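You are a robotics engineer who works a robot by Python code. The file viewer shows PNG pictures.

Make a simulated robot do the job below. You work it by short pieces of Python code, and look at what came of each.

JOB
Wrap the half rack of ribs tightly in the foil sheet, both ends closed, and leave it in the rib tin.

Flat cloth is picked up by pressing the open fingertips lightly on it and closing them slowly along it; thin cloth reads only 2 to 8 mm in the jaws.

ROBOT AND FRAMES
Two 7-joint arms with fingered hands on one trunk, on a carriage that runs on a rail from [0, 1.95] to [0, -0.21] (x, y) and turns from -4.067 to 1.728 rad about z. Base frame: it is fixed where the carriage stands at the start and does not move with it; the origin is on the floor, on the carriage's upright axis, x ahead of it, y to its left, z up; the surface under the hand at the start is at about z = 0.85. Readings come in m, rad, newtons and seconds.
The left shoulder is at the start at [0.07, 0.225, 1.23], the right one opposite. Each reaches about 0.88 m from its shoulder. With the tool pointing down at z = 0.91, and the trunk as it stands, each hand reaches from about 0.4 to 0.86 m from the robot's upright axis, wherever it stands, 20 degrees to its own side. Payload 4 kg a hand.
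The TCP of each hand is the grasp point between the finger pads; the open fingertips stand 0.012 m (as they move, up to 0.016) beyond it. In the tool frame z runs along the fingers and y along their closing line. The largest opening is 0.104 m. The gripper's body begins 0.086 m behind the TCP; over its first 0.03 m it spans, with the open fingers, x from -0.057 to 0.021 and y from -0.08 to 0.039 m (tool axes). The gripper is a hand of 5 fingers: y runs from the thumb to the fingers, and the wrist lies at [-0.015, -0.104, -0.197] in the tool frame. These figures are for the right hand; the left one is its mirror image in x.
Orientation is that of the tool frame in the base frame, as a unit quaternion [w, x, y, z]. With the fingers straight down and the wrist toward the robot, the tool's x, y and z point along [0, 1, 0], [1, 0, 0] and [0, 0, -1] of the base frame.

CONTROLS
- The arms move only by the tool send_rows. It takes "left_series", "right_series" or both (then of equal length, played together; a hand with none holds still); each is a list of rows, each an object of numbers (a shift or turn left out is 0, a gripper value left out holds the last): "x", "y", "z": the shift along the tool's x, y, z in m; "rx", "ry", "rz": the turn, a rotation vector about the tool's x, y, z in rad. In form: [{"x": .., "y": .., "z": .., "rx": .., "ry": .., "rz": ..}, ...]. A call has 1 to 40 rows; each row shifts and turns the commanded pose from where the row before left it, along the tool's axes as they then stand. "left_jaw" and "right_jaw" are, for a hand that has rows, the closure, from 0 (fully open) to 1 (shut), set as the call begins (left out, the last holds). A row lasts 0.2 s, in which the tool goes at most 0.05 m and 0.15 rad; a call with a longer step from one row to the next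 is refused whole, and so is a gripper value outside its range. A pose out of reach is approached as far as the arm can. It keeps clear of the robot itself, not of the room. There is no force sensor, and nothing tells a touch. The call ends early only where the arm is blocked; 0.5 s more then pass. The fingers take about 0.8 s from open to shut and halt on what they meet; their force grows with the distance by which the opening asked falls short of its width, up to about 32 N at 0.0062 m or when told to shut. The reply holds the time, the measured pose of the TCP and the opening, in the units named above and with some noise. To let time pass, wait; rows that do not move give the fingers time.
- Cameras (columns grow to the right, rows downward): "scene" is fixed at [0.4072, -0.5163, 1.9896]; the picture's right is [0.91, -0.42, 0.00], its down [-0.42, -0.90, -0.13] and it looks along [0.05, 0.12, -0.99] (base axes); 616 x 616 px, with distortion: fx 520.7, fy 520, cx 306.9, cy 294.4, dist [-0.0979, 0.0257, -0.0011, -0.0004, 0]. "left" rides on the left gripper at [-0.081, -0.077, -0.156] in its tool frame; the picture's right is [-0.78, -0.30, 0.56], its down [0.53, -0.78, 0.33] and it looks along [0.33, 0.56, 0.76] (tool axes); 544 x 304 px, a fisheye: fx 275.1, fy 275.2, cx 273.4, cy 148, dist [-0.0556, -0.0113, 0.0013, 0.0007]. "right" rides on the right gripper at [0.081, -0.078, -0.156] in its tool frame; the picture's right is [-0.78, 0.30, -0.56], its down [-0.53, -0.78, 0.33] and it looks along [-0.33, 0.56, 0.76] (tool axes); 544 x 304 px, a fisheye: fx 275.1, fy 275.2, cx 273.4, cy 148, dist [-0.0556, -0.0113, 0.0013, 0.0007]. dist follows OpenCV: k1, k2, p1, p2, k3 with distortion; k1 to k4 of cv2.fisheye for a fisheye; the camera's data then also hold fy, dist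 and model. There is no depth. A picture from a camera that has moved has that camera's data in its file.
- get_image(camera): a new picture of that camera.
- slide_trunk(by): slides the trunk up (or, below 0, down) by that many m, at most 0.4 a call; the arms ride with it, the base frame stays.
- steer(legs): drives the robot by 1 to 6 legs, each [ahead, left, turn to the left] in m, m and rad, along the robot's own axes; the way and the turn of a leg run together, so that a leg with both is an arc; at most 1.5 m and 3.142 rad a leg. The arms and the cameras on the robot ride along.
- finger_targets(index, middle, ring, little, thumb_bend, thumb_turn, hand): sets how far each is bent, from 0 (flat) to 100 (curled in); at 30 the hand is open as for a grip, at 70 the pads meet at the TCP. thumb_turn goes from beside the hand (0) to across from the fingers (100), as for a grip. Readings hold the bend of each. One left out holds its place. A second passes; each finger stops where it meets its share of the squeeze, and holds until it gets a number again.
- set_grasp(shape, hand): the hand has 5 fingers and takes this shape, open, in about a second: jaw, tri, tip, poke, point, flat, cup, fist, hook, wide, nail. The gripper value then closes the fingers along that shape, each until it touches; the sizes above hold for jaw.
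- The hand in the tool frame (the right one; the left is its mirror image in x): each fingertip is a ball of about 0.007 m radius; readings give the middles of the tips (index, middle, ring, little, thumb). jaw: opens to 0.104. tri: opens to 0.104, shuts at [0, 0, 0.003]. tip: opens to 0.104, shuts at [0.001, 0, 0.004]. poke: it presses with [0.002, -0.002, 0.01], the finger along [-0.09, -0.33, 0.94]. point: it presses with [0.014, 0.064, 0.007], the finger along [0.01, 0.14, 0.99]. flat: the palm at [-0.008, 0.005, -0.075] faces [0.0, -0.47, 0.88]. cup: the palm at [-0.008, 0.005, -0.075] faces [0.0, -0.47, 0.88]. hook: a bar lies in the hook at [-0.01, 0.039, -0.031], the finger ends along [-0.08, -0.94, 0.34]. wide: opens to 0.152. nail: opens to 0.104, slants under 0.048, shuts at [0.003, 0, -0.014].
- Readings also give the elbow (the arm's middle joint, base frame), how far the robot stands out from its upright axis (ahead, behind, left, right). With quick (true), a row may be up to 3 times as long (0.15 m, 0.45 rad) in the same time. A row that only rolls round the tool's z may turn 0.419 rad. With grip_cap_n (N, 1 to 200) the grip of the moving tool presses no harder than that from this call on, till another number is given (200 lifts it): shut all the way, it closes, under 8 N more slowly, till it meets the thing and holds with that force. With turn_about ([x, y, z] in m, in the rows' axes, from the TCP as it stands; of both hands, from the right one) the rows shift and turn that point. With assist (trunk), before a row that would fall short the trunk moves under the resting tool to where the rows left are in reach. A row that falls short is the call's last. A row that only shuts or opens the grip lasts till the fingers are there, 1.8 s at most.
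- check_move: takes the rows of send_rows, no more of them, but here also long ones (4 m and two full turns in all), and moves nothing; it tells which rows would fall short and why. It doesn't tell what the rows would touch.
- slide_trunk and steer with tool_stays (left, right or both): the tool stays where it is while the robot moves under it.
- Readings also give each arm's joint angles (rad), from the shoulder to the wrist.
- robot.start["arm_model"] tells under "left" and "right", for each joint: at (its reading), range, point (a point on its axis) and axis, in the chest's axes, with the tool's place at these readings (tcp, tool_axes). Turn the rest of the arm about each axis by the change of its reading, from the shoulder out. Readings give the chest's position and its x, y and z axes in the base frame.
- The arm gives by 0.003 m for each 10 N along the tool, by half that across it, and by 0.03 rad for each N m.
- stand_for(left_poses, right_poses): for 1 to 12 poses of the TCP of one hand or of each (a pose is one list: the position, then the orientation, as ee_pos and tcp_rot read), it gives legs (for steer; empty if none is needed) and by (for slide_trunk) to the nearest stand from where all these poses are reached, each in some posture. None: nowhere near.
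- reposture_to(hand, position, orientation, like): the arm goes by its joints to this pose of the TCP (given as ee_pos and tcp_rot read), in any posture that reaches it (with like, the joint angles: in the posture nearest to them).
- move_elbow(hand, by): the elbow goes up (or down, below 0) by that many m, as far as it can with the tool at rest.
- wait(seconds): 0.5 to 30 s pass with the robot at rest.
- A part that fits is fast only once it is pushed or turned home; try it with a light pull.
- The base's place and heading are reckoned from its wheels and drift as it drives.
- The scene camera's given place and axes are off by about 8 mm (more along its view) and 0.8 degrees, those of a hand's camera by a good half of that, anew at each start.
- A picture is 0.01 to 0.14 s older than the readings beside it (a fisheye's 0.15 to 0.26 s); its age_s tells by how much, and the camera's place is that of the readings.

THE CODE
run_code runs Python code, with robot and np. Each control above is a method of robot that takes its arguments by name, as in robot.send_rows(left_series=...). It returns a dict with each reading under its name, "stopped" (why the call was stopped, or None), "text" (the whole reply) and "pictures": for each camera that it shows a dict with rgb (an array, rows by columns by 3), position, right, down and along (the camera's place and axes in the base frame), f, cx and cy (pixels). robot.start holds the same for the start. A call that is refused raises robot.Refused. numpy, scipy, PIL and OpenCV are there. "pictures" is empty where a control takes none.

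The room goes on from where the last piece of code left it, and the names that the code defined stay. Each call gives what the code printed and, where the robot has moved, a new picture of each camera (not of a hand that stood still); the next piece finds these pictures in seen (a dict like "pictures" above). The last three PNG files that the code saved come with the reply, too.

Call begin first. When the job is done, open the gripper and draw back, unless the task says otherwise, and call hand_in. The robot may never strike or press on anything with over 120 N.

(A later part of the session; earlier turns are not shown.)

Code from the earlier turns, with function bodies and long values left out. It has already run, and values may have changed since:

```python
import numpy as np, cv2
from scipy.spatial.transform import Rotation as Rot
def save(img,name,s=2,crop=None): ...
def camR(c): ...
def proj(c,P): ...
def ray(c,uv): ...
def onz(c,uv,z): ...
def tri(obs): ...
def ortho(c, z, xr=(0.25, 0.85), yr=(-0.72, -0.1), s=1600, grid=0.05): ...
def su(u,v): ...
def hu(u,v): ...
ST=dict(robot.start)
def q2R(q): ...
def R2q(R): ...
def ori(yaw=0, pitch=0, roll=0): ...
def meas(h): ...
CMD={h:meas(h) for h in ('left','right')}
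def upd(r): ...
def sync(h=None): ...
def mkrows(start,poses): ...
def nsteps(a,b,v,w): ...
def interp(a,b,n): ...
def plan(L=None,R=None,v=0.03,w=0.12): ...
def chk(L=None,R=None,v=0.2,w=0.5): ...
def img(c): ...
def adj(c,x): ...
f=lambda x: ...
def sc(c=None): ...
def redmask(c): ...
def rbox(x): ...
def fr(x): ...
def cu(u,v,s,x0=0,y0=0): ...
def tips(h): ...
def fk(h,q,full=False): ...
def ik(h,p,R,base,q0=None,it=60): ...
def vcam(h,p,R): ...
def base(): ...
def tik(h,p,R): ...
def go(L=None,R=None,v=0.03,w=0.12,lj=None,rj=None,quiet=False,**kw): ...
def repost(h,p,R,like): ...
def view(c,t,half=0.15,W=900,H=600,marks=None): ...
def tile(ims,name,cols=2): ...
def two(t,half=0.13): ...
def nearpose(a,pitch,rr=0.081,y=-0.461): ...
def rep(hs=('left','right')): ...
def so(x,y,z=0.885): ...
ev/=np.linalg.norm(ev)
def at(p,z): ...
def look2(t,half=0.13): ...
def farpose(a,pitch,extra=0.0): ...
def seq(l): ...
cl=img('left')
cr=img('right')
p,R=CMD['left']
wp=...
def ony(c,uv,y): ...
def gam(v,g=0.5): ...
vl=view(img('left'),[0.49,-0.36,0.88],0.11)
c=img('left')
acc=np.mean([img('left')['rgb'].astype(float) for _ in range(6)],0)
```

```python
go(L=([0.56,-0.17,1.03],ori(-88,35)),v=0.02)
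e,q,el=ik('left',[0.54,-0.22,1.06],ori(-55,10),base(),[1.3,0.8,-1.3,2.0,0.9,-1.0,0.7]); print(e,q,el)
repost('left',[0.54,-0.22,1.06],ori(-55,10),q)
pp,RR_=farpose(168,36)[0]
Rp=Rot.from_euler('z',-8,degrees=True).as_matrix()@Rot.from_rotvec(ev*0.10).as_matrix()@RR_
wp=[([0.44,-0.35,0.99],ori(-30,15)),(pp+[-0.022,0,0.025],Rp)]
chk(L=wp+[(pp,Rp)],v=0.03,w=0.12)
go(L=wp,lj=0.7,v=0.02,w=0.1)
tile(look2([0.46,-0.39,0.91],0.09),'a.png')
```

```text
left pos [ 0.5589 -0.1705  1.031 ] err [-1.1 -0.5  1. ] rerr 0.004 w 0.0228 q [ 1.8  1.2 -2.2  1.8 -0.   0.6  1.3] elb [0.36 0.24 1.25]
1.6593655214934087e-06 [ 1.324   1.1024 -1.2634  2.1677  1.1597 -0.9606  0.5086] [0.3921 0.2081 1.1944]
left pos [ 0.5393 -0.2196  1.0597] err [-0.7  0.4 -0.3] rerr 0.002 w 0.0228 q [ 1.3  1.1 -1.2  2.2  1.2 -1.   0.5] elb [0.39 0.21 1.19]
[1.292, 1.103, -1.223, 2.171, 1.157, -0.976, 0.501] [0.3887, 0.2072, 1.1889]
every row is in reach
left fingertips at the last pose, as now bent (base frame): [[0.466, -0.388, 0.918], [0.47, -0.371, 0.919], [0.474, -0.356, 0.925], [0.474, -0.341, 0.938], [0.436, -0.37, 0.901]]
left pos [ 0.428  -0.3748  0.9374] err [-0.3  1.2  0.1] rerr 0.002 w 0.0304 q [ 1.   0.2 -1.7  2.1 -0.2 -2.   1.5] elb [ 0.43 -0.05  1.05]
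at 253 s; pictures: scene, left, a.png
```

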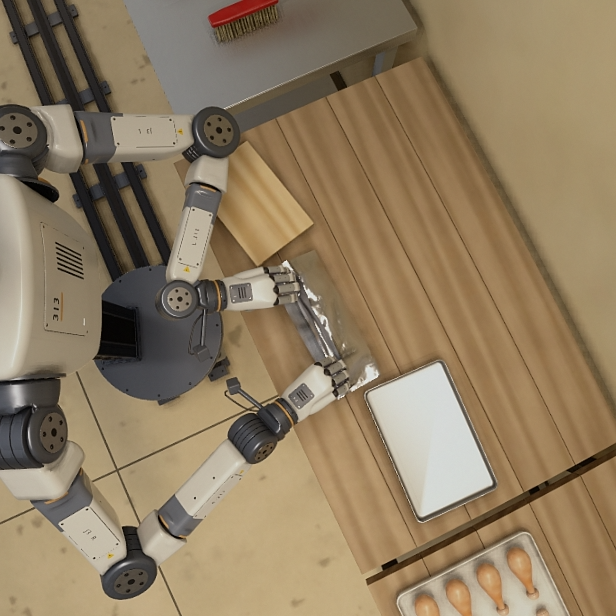

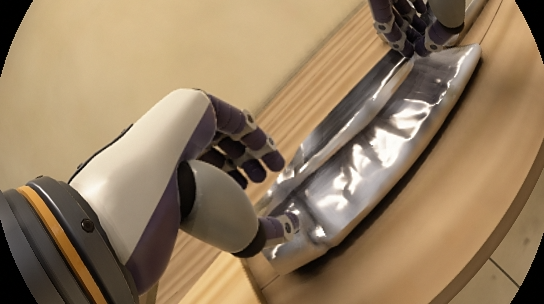

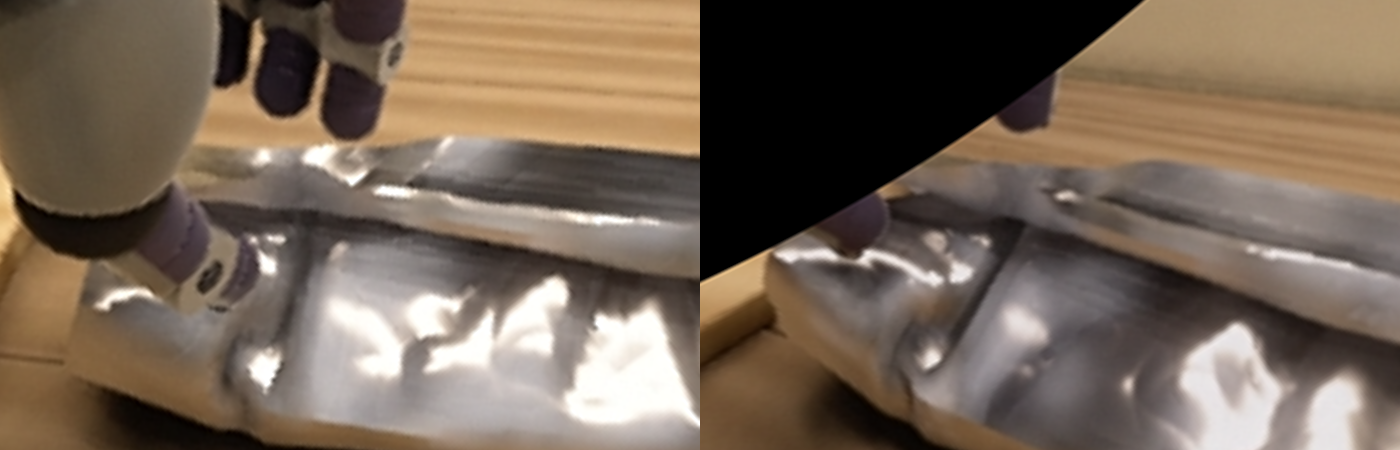

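```python
pq=pp+[0.005,-0.002,-0.001]
go(L=(pq,Rp),v=0.006)
ims=look2([0.46,-0.39,0.91],0.09)
go(L=[(None,None)]*6,lj=1.0,grip_cap_n=12)
dQ=Rp@RR_.T
a,b=farpose(150,30)
go(L=(a[0],Rot.from_euler('z',-6,degrees=True).as_matrix()@a[1]),R=b,v=0.006,w=0.05)
ims+=look2([0.47,-0.41,0.91],0.12); tile(ims,'a.png')
```

```text
left pos [ 0.4558 -0.378   0.9105] err [ 0.5  0.  -0.8] rerr 0.003 w 0.0304 q [ 1.   0.3 -1.7  2.  -0.2 -1.8  1.6] elb [ 0.43 -0.04  1.05]
left pos [ 0.4559 -0.3781  0.9107] err [ 0.6 -0.1 -0.6] rerr 0.003 w 0.0001 q [ 1.   0.3 -1.7  2.  -0.2 -1.8  1.6] elb [ 0.43 -0.04  1.05]
left pos [ 0.4592 -0.3766  0.9339] err [-0.1 -1.1 -0.3] rerr 0.004 w 0.0001 q [ 1.   0.3 -1.7  2.  -0.2 -1.9  1.6] elb [ 0.43 -0.04  1.06]
right pos [ 0.4675 -0.5508  0.9324] err [-1.8  0.4 -1.8] rerr 0.005 w 0.0086 q [ 0.4  0.9 -0.7  2.   0.5 -0.5  0.3] elb [-0.01 -0.73  1.04]
at 258 s; pictures: scene, right, left, a.png
```

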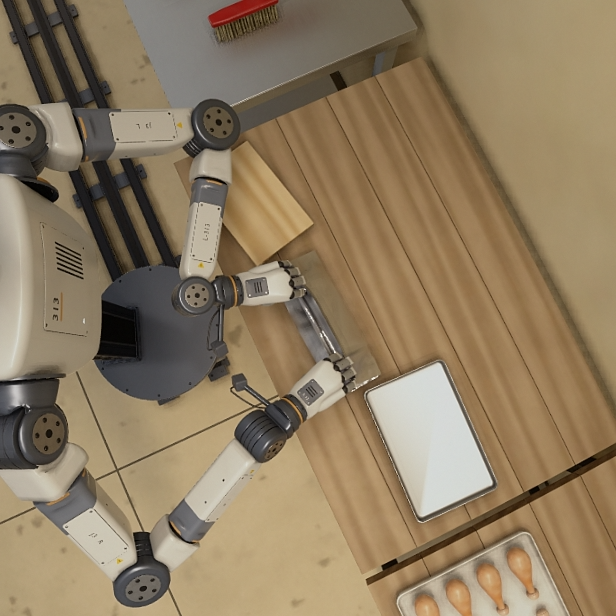

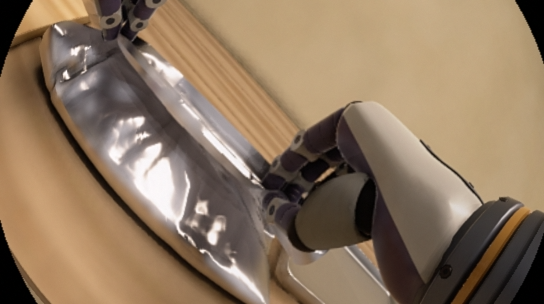

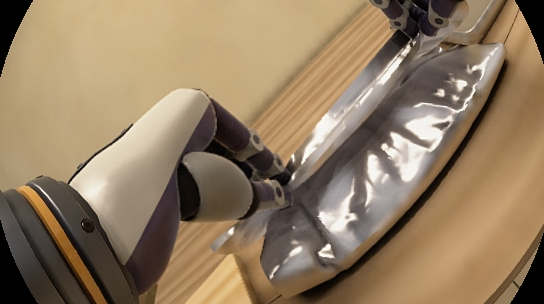

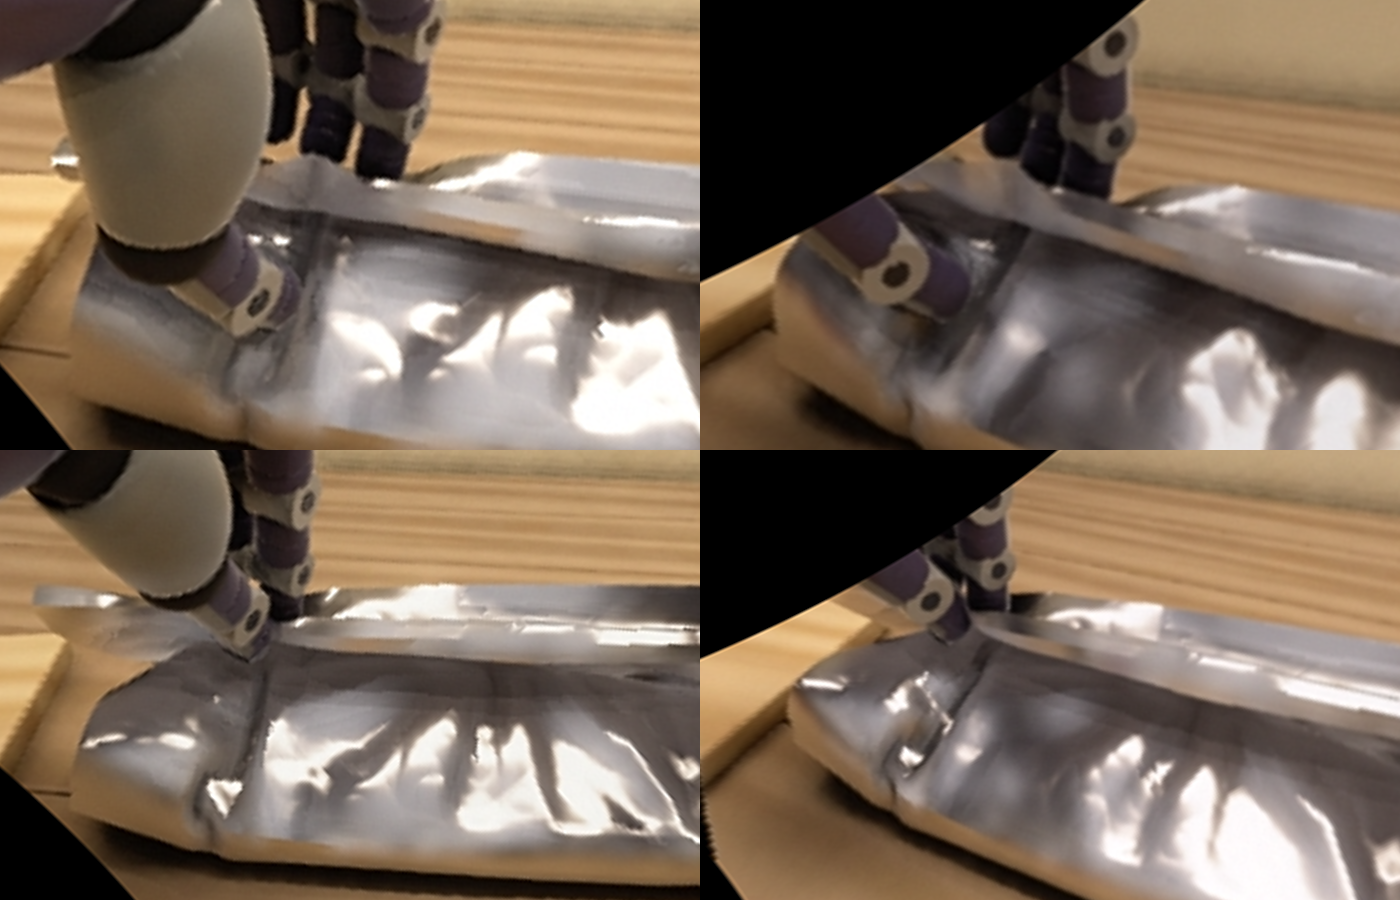

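```python
def seq2(l,dy=-5,ex=-0.002):
    ps=[farpose(x[0],x[1],ex) for x in l]; Z=Rot.from_euler('z',dy,degrees=True).as_matrix()
    return dict(L=[(p[0][0],Z@p[0][1]) for p in ps],R=[p[1] for p in ps])
go(**seq2([(138,26),(126,21),(114,16),(102,11),(90,6)]),v=0.008,w=0.06)
ims=look2([0.51,-0.45,0.90],0.17)
go(**seq2([(80,3),(70,0),(60,0),(50,0),(40,0),(30,0),(22,0)]),v=0.009,w=0.06)
ims+=look2([0.56,-0.45,0.88],0.17); tile(ims,'a.png'); save(ortho(sc(),0.885,(0.35,0.75),(-0.7,-0.25),2000),'b.png',1)
```

```text
left pos [ 0.5339 -0.372   0.9755] err [-0.5 -0.8  1.6] rerr 0.003 w 0.0001 q [ 1.1  0.4 -1.3  1.9  0.4 -1.7  1.3] elb [ 0.45 -0.02  1.09]
right pos [ 0.5415 -0.5456  0.9718] err [-2.9  1.3 -2.1] rerr 0.011 w 0.0086 q [ 0.9  0.7 -0.9  1.7  1.  -1.1  0.1] elb [ 0.14 -0.71  1.08]
left pos [ 0.6375 -0.3644  0.9056] err [-0.7  0.9  1. ] rerr 0.004 w 0.0001 q [ 1.1  0.4 -1.2  1.5  0.5 -1.3  1.1] elb [ 0.45 -0.02  1.08]
right pos [ 0.6456 -0.5415  0.9049] err [-2.6 -0.5  0.3] rerr 0.012 w 0.0086 q [ 1.1  0.4 -1.   1.1  1.  -1.  -0.1] elb [ 0.23 -0.64  1.08]
at 266 s; pictures: scene, right, left, a.png, b.png
```

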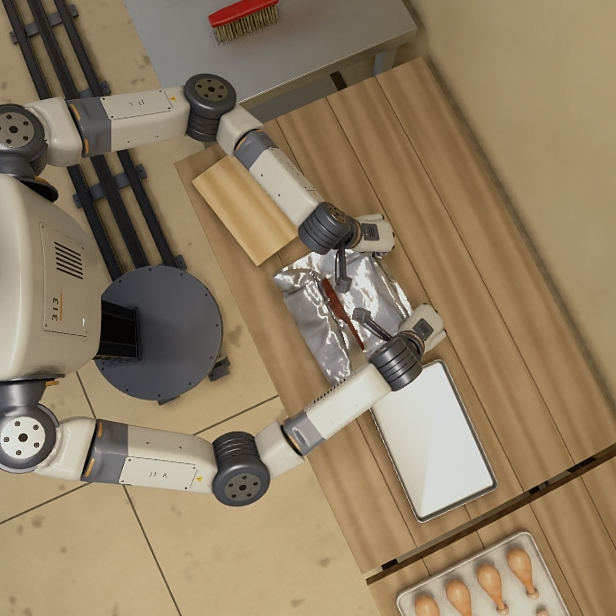

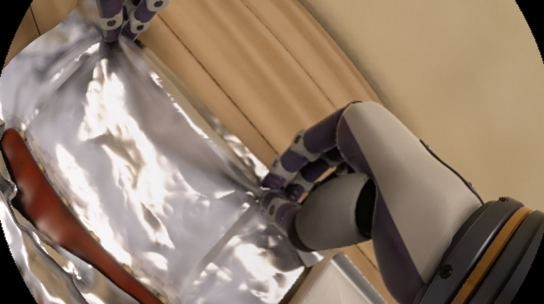

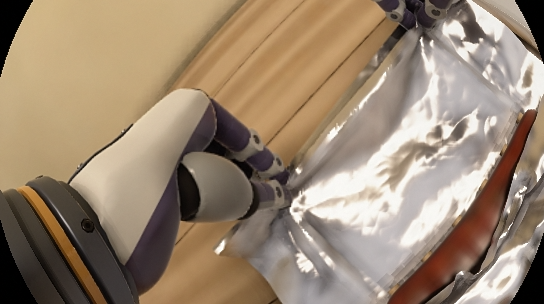

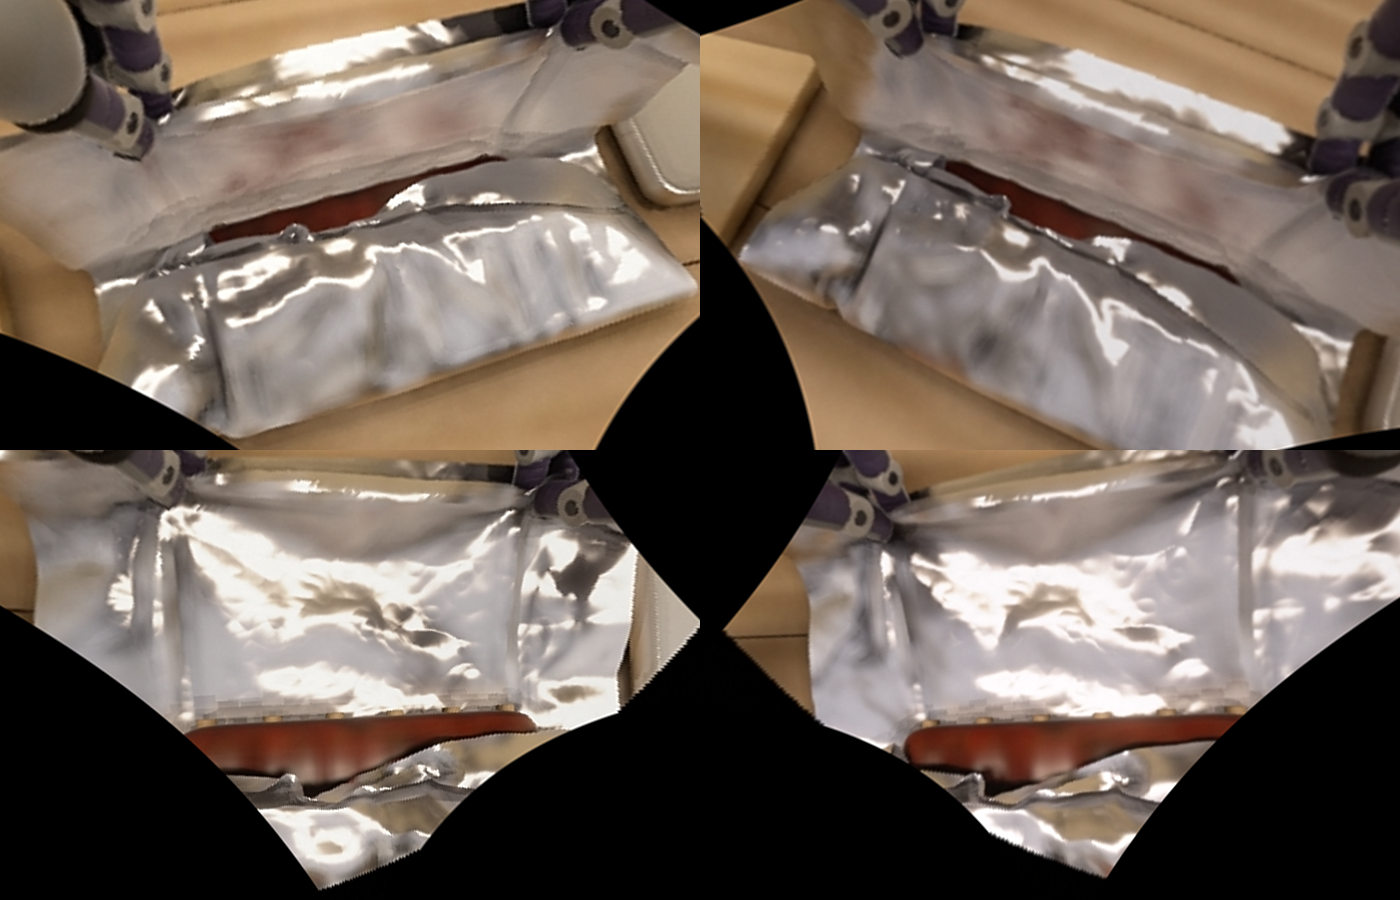

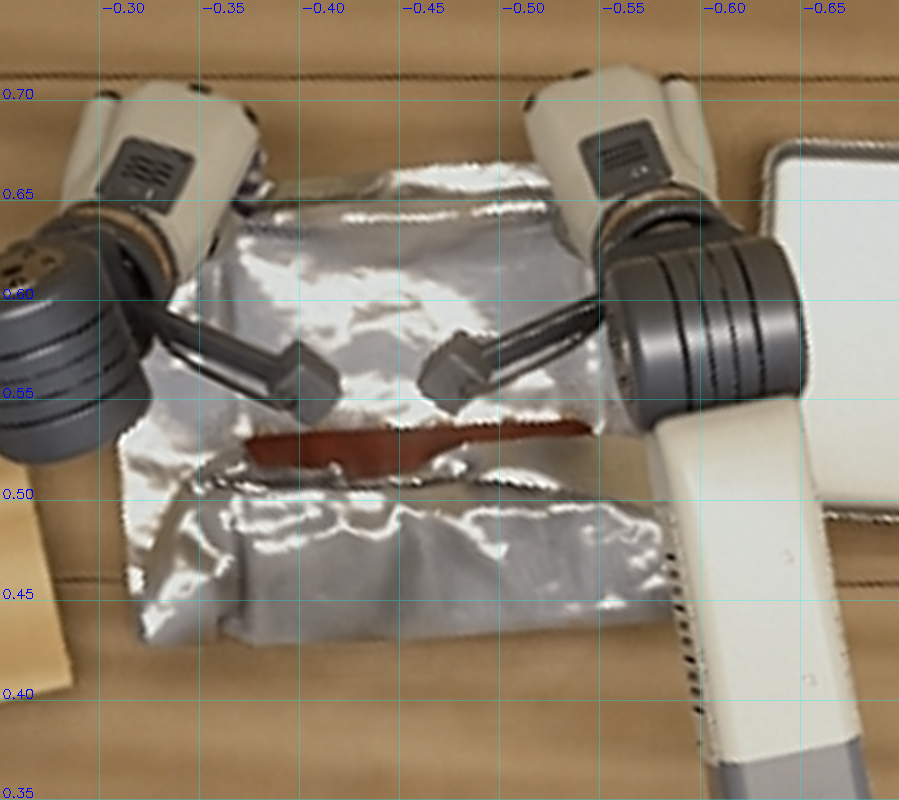

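```python
go(**seq2([(12,0),(5,0)]),v=0.007)
go(L=[(None,None)]*2,R=[(None,None)]*2,lj=0.75,rj=0.75,quiet=True)
go(L=(at(CMD['left'][0],0.93),None),R=(at(CMD['right'][0],0.93),None),v=0.012,quiet=True)
go(L=([0.60,-0.26,0.96],ori(-85,20)),R=([0.53,-0.64,0.98],ori(45,5)),v=0.025,w=0.09)
tile([view(img('left'),[0.50,-0.42,0.88],0.14),view(img('right'),[0.52,-0.48,0.88],0.17)],'a.png',1); save(ortho(sc(),0.885,(0.35,0.75),(-0.7,-0.25),2000),'b.png',1)
```

```text
left pos [ 0.6451 -0.3652  0.872 ] err [-0.7 -0.3 -0.7] rerr 0.004 w 0.0001 q [ 1.   0.3 -1.2  1.4  0.5 -1.3  1.1] elb [ 0.44 -0.02  1.07]
right pos [ 0.6539 -0.5393  0.8718] err [-1.9  1.3 -0.9] rerr 0.012 w 0.0086 q [ 1.   0.3 -1.   1.   1.  -1.  -0.2] elb [ 0.24 -0.62  1.07]
left pos [ 0.6    -0.2609  0.9602] err [ 0.  -0.9  0.2] rerr 0.007 w 0.027 q [ 1.   0.9 -1.1  1.6  1.8 -0.8 -0.8] elb [0.41 0.16 1.11]
right pos [ 0.5294 -0.6379  0.979 ] err [-0.6  2.1 -1. ] rerr 0.008 w 0.0264 q [ 1.   0.7 -0.7  1.3  1.6 -1.3 -0.8] elb [ 0.14 -0.72  1.1 ]
at 273 s; pictures: scene, right, left, a.png, b.png
```

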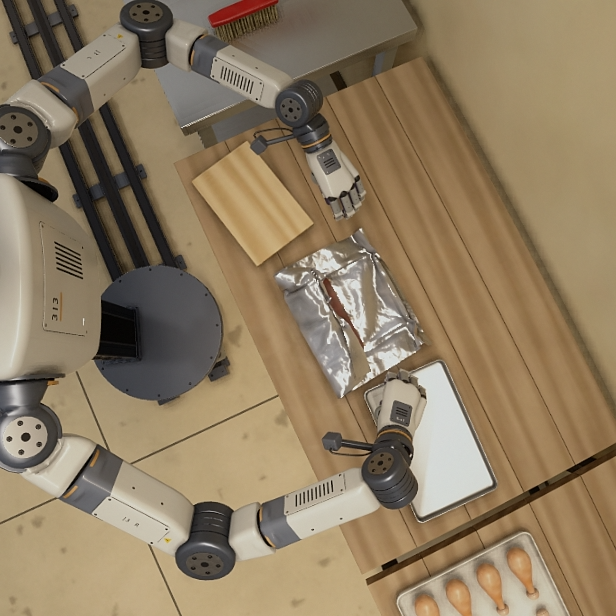

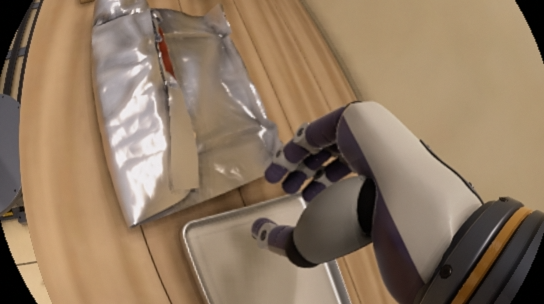

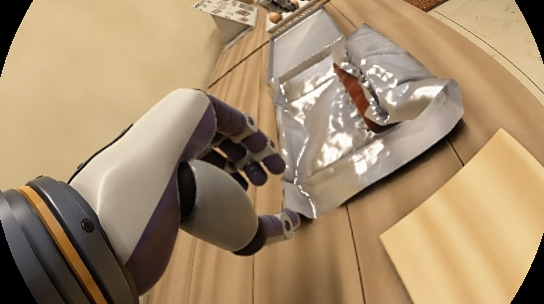

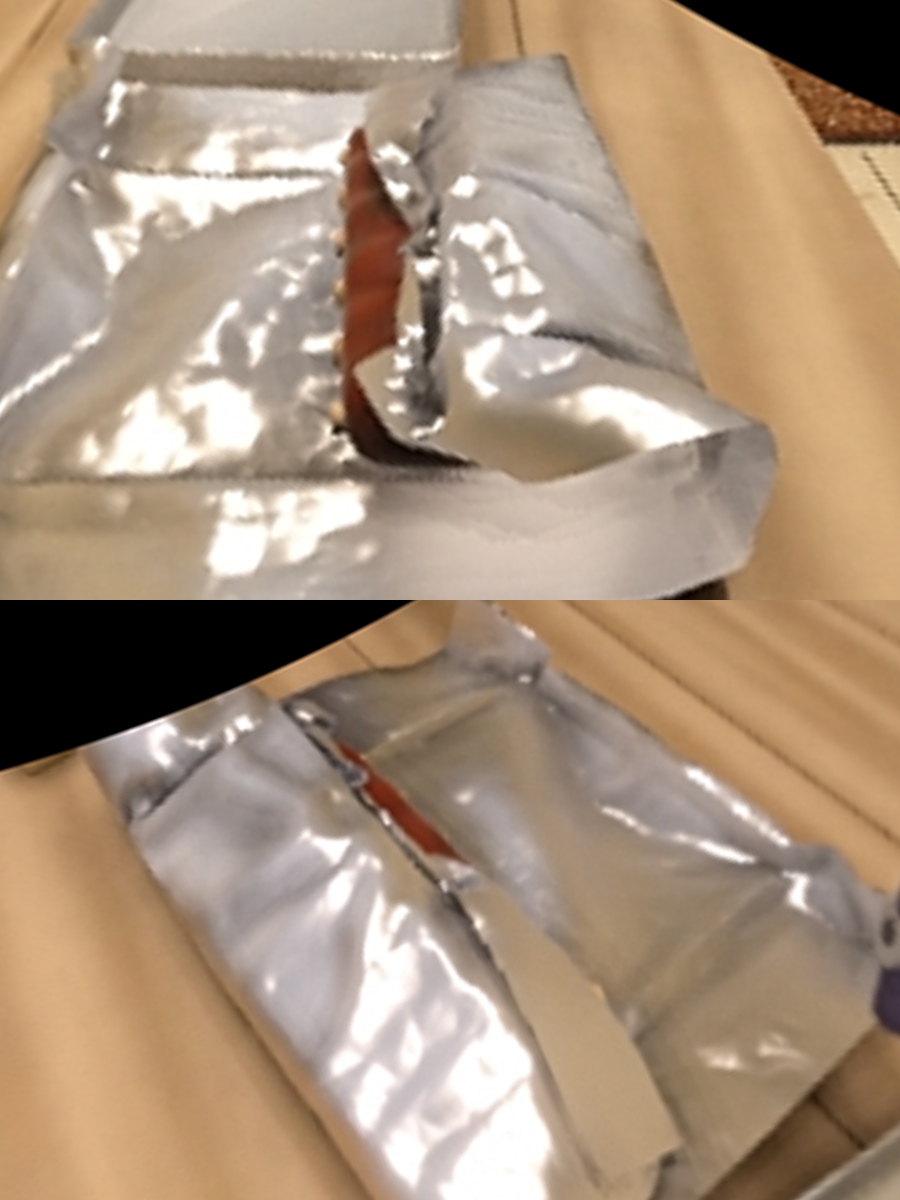

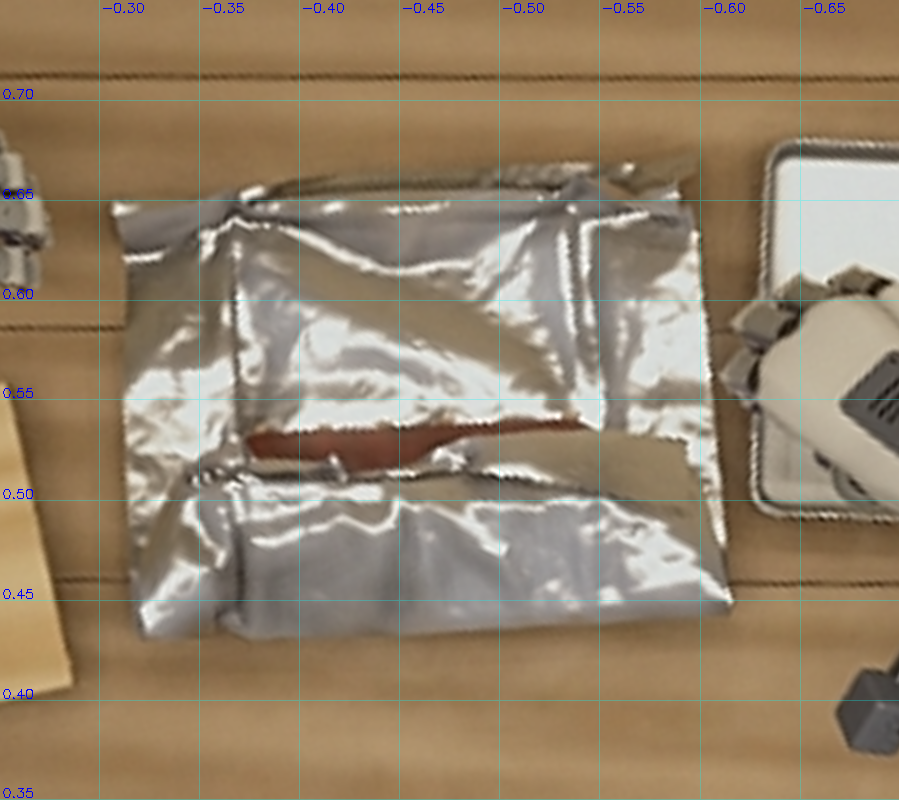

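```python
def ft(h,**k):
    r=upd(robot.finger_targets(hand=h,**k)); print(h,ST[h+'_bend'],ST[h+'_fingertips']); return r
Rl=ori(-87,0); Rm=ori(3,0)
chk(L=[([0.612,-0.455,0.93],Rl),([0.612,-0.455,0.861],Rl)])
go(L=([0.612,-0.455,0.93],Rl),R=([0.46,-0.56,0.96],ori(10,0)),lj=0.2,rj=0.0,w=0.1)
ft('right',thumb_bend=8)
go(L=([0.612,-0.455,0.875],Rl),v=0.012,quiet=True)
go(L=([0.612,-0.455,0.8615],Rl),v=0.003)
go(R=([0.493,-0.475,0.93],Rm),v=0.012)
print(img('left')['position'],tips('left'),tips('right'))
tile(look2([0.53,-0.46,0.88],0.13),'a.png')
```

```text
every row is in reach
left fingertips at the last pose, as now bent (base frame): [[0.607, -0.475, 0.857], [0.624, -0.474, 0.858], [0.641, -0.474, 0.861], [0.656, -0.475, 0.874], [0.611, -0.434, 0.858]]
left pos [ 0.6128 -0.4551  0.9293] err [ 0.8 -0.1 -0.7] rerr 0.004 w 0.0845 q [ 1.3  0.2 -1.4  1.   1.6 -1.  -0.5] elb [ 0.47 -0.07  1.14]
right pos [ 0.4589 -0.561   0.9587] err [-1.1 -1.  -1.3] rerr 0.003 w 0.0987 q [ 0.8  0.9 -0.8  2.   0.9 -1.2  0.4] elb [ 0.08 -0.74  1.08]
right [30.0, 30.0, 30.0, 30.0, 14.0, 97.0] [[0.0053, 0.0586, 0.0027], [-0.0117, 0.0592, 0.0047], [-0.0283, 0.0598, -0.0003], [-0.0433, 0.0568, -0.0188], [-0.0013, -0.0729, -0.0039]]
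left pos [ 0.6123 -0.4545  0.8612] err [ 0.3  0.5 -0.3] rerr 0.002 w 0.0844 q [ 1.2  0.2 -1.4  0.9  1.5 -0.9 -0.6] elb [ 0.45 -0.08  1.1 ]
right pos [ 0.4902 -0.4758  0.9275] err [-2.8 -0.8 -2.5] rerr 0.003 w 0.1193 q [ 0.8  0.6 -0.9  1.9  0.6 -1.4  0.6] elb [ 0.14 -0.68  1.04]
[ 0.5267 -0.3808  1.0182] [[ 0.6098 -0.5022  0.8576]
 [ 0.6262 -0.5032  0.8567]
 [ 0.6429 -0.5021  0.862 ]
 [ 0.6573 -0.5009  0.8762]
 [ 0.6105 -0.4046  0.8582]] [[ 0.5484 -0.4673  0.9249]
 [ 0.55   -0.4842  0.9229]
 [ 0.5515 -0.5008  0.9279]
 [ 0.5493 -0.5159  0.9464]
 [ 0.4137 -0.4818  0.9333]]
at 282 s; pictures: scene, right, left, a.png
```

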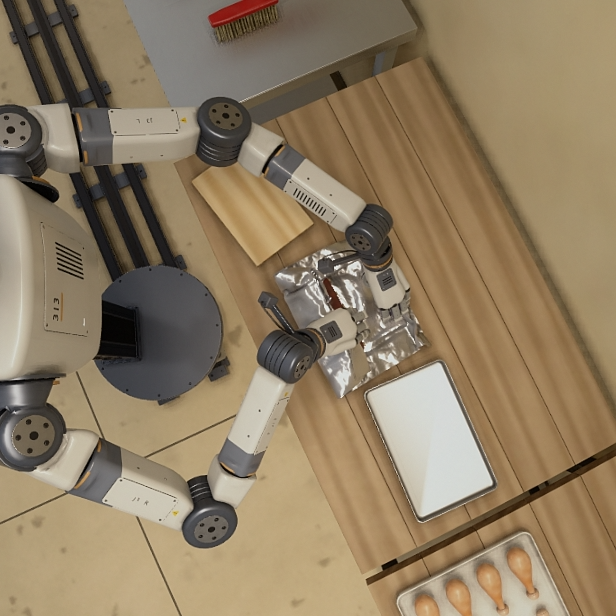

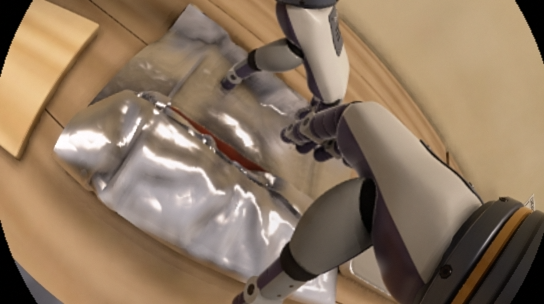

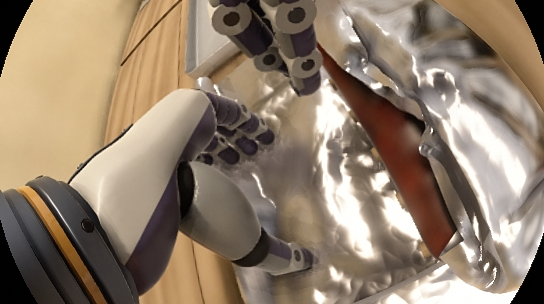

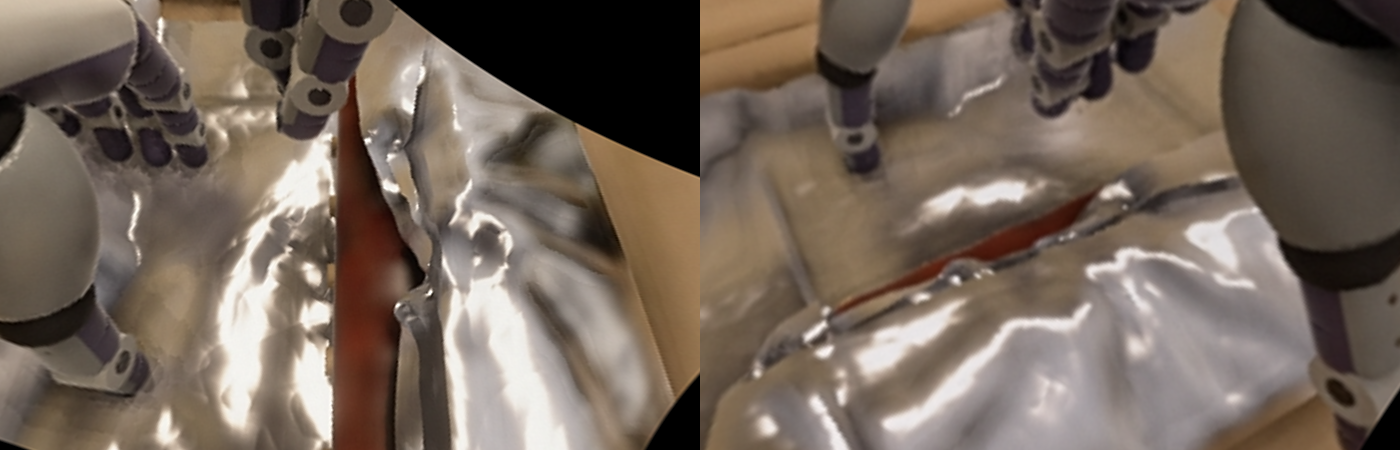

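```python
go(L=([0.612,-0.455,0.860],Rl),R=([0.494,-0.455,0.91],Rm),v=0.008,quiet=True)
go(R=([0.494,-0.455,0.875],Rm),v=0.007)
ims=look2([0.51,-0.45,0.88],0.13)
go(R=([0.477,-0.453,0.875],Rm),v=0.003)
ims+=look2([0.51,-0.45,0.88],0.13)
tile(ims,'a.png'); print(tips('right')); save(ortho(sc(),0.885,(0.35,0.75),(-0.7,-0.25),2000),'b.png',1)
```

```text
right pos [ 0.4903 -0.4554  0.8741] err [-3.7 -0.4 -0.9] rerr 0.004 w 0.1208 q [ 0.7  0.6 -1.   1.9  0.5 -1.3  0.7] elb [ 0.13 -0.67  1.02]
right pos [ 0.4748 -0.4527  0.8731] err [-2.2  0.3 -1.9] rerr 0.007 w 0.1201 q [ 0.7  0.6 -1.   1.9  0.5 -1.3  0.7] elb [ 0.13 -0.67  1.02]
[[ 0.5328 -0.443   0.871 ]
 [ 0.5351 -0.4595  0.8695]
 [ 0.5371 -0.4772  0.873 ]
 [ 0.5339 -0.4927  0.8921]
 [ 0.3983 -0.459   0.8787]]
at 287 s; pictures: scene, right, a.png, b.png
```

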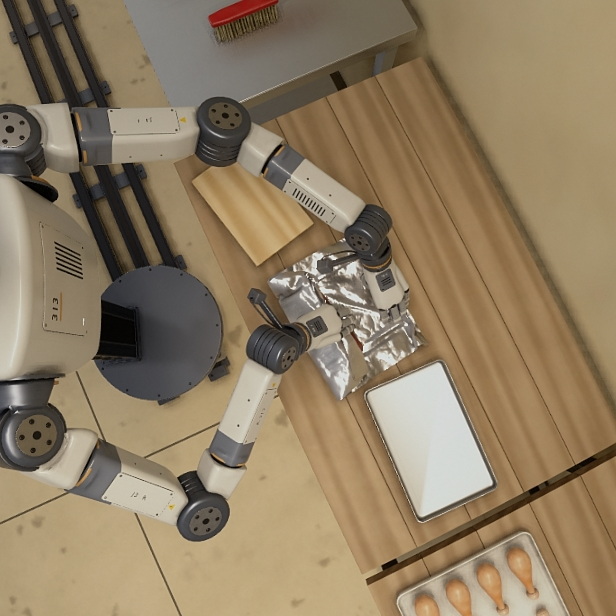

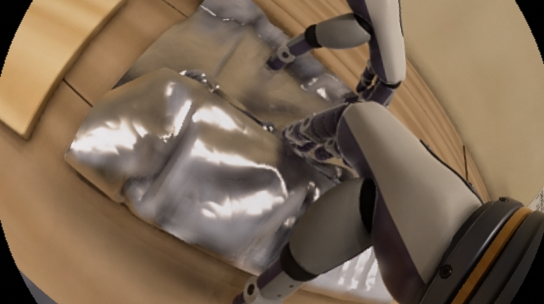

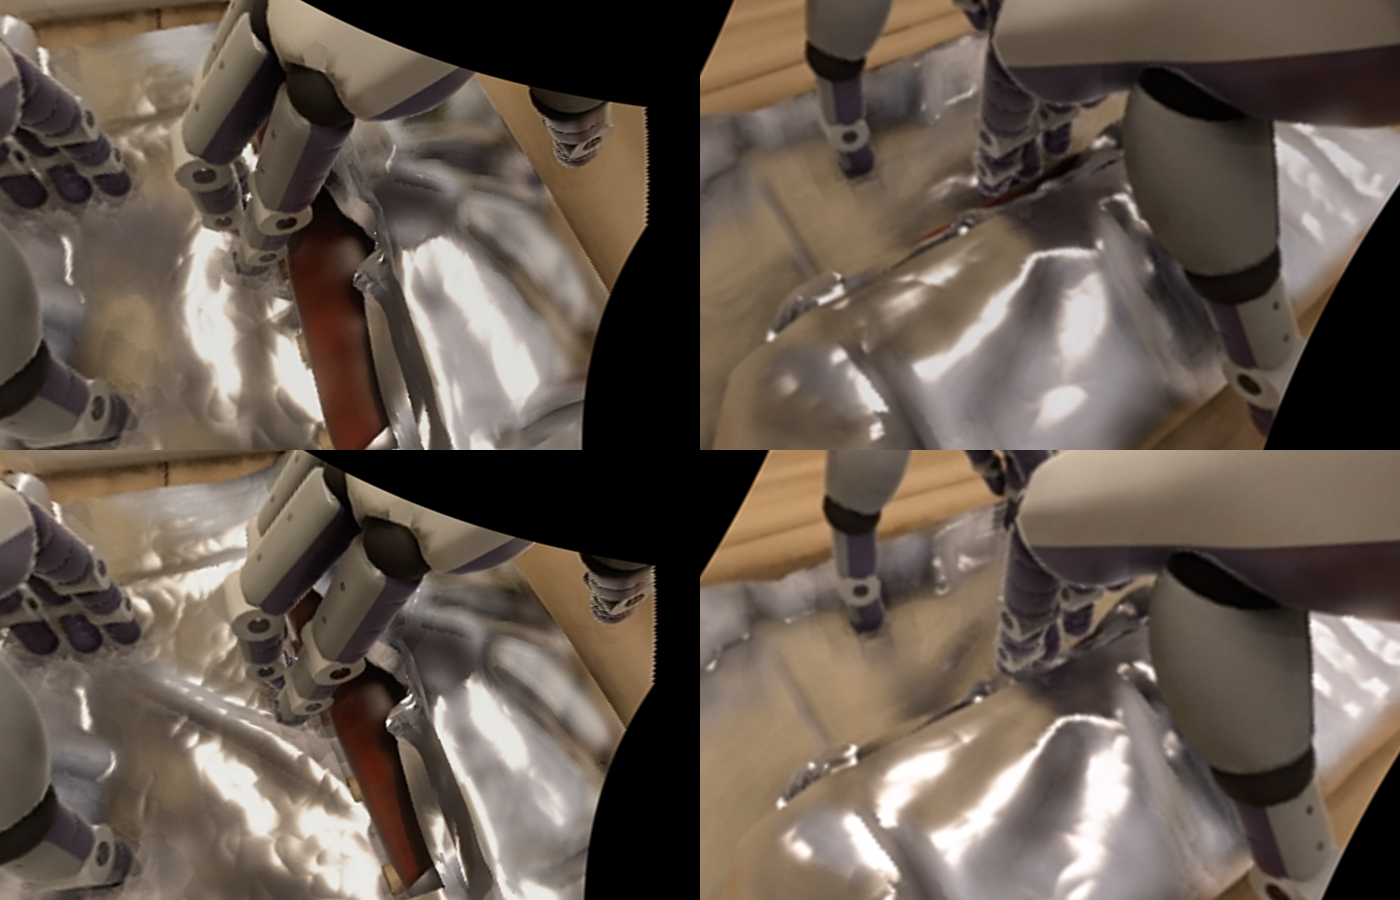

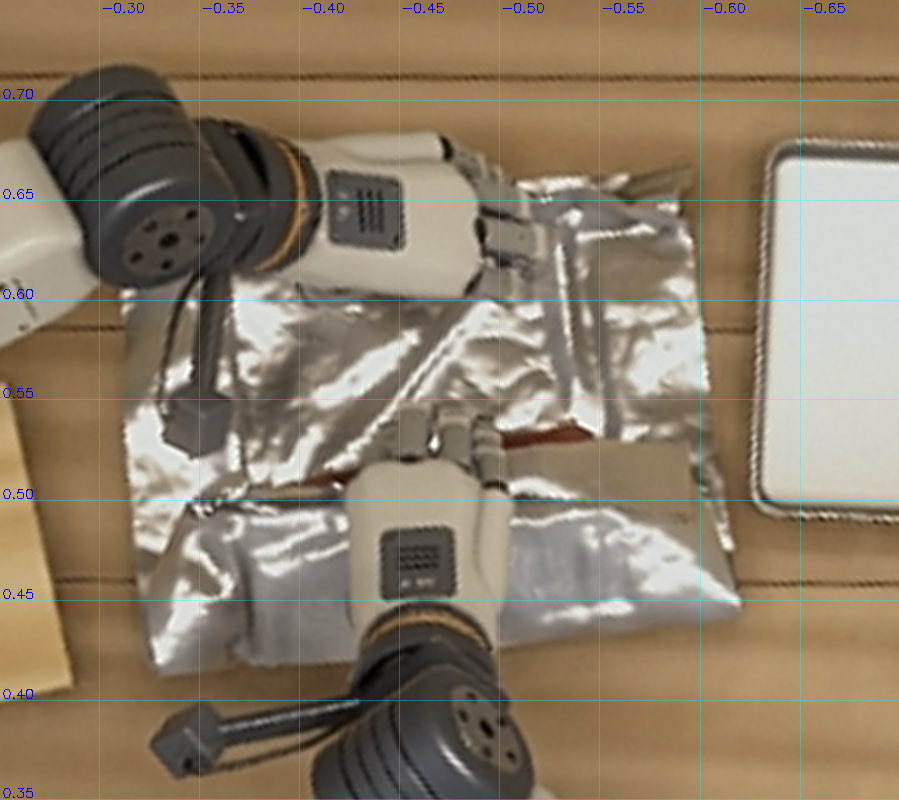

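```python
go(R=([0.484,-0.453,0.875],Rm),v=0.004,quiet=True)
go(R=([0.486,-0.453,0.915],Rm),v=0.01,quiet=True)
go(L=([0.612,-0.455,0.8585],ori(-87,1.0)),R=([0.497,-0.497,0.915],Rm),v=0.01)
print(tips('left'))
go(R=([0.497,-0.497,0.876],Rm),v=0.007,quiet=True)
go(R=([0.475,-0.495,0.876],Rm),v=0.003)
ims=look2([0.51,-0.45,0.88],0.14)
tile(ims,'a.png'); print(tips('right')); save(ortho(sc(),0.885,(0.35,0.75),(-0.7,-0.25),2000),'b.png',1)
```

```text
left pos [ 0.6115 -0.455   0.8613] err [-0.5  0.   2.8] rerr 0.007 w 0.0834 q [ 1.2  0.2 -1.3  0.9  1.5 -0.9 -0.6] elb [ 0.45 -0.08  1.1 ]
right pos [ 0.4924 -0.4967  0.9139] err [-4.6  0.3 -1.1] rerr 0.005 w 0.1202 q [ 0.8  0.6 -0.9  1.9  0.7 -1.3  0.6] elb [ 0.13 -0.69  1.04]
[[ 0.6084 -0.5028  0.8581]
 [ 0.6249 -0.5039  0.8578]
 [ 0.6415 -0.5029  0.8625]
 [ 0.6559 -0.5015  0.8768]
 [ 0.6095 -0.4052  0.8577]]
right pos [ 0.4732 -0.4937  0.8754] err [-1.8  1.3 -0.6] rerr 0.005 w 0.1214 q [ 0.7  0.7 -1.   1.9  0.6 -1.2  0.6] elb [ 0.1  -0.69  1.02]
[[ 0.5322 -0.4852  0.8734]
 [ 0.5334 -0.5017  0.8719]
 [ 0.5347 -0.5188  0.8752]
 [ 0.5323 -0.5337  0.8944]
 [ 0.3967 -0.4998  0.8811]]
at 298 s; pictures: scene, right, left, a.png, b.png
```

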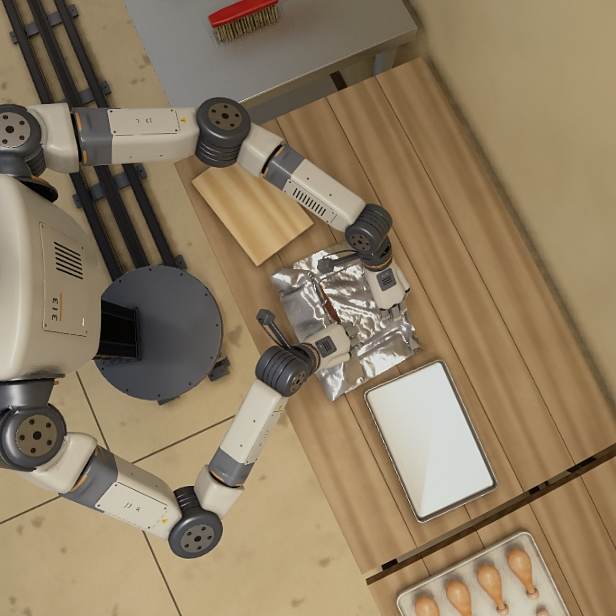

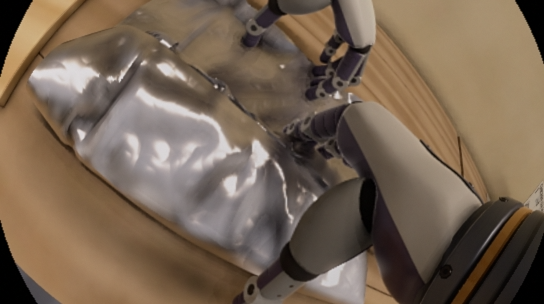

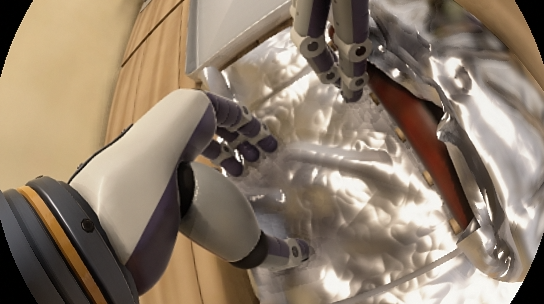

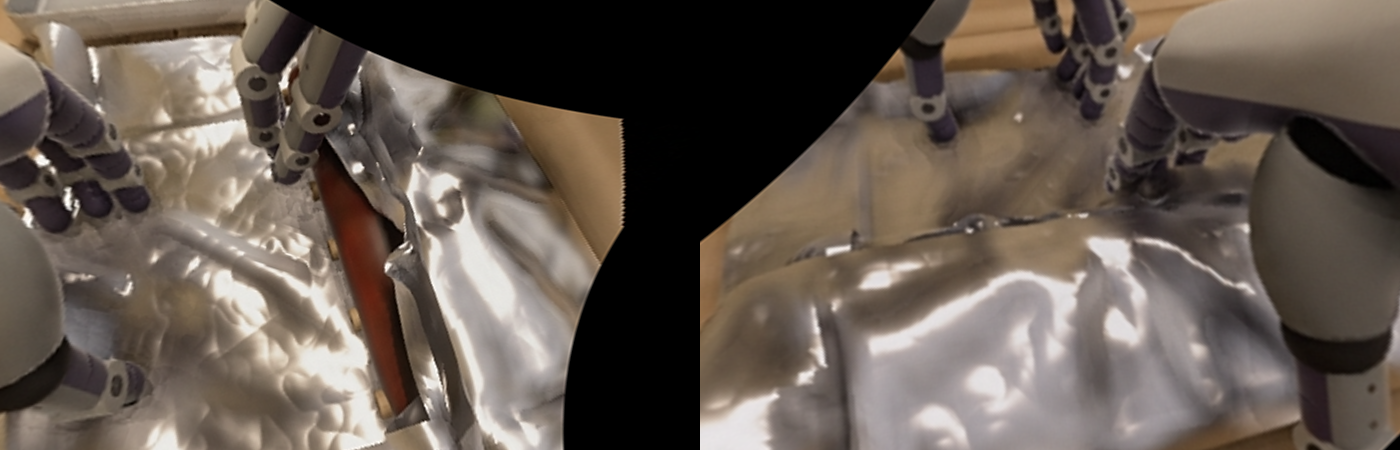

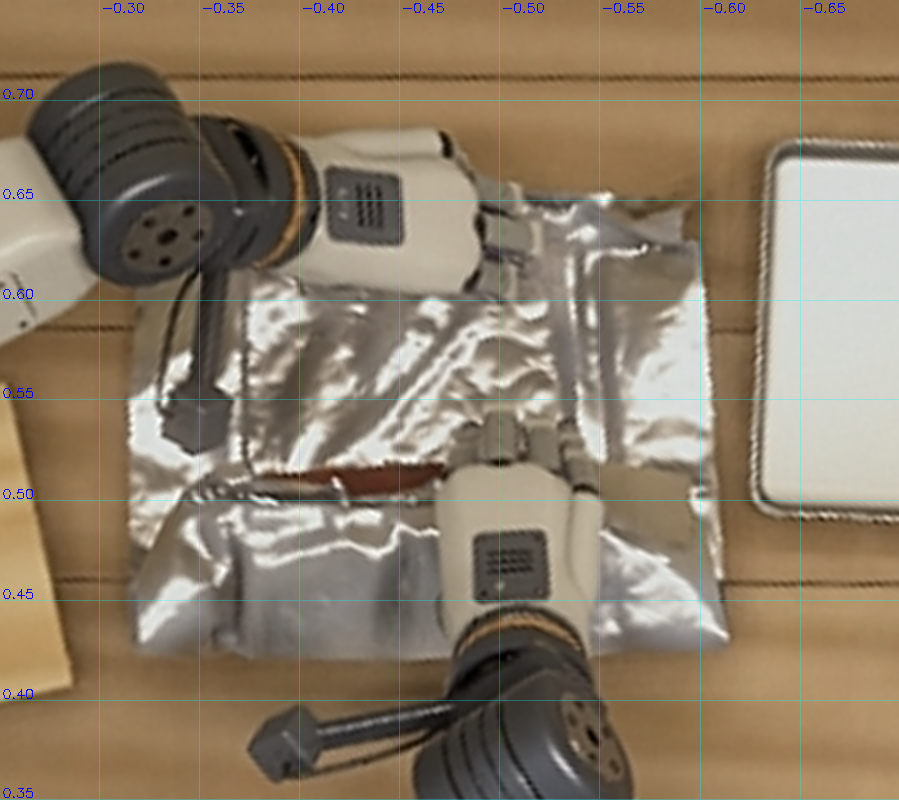

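```python
go(R=([0.481,-0.495,0.876],Rm),v=0.004,quiet=True)
go(L=([0.612,-0.455,0.93],Rl),R=([0.483,-0.495,0.92],Rm),v=0.012,quiet=True)
go(L=([0.64,-0.36,0.96],ori(-50,0)),R=([0.46,-0.62,0.97],ori(25,0)),v=0.02,w=0.1,lj=0.62)
tile([view(img('left'),[0.58,-0.43,0.87],0.14),view(img('right'),[0.53,-0.48,0.88],0.17)],'a.png',1); save(ortho(sc(),0.88,(0.35,0.75),(-0.7,-0.25),2000),'b.png',1)
```

```text
left pos [ 0.6393 -0.3597  0.958 ] err [-0.7  0.3 -2. ] rerr 0.003 w 0.0398 q [ 1.3  0.5 -1.4  1.5  1.1 -1.   0.5] elb [0.47 0.03 1.16]
right pos [ 0.4583 -0.6201  0.969 ] err [-1.7 -0.1 -1. ] rerr 0.006 w 0.1201 q [ 0.8  0.9 -0.8  1.8  1.3 -1.1 -0.2] elb [ 0.06 -0.75  1.11]
at 303 s; pictures: scene, right, left, a.png, b.png
```

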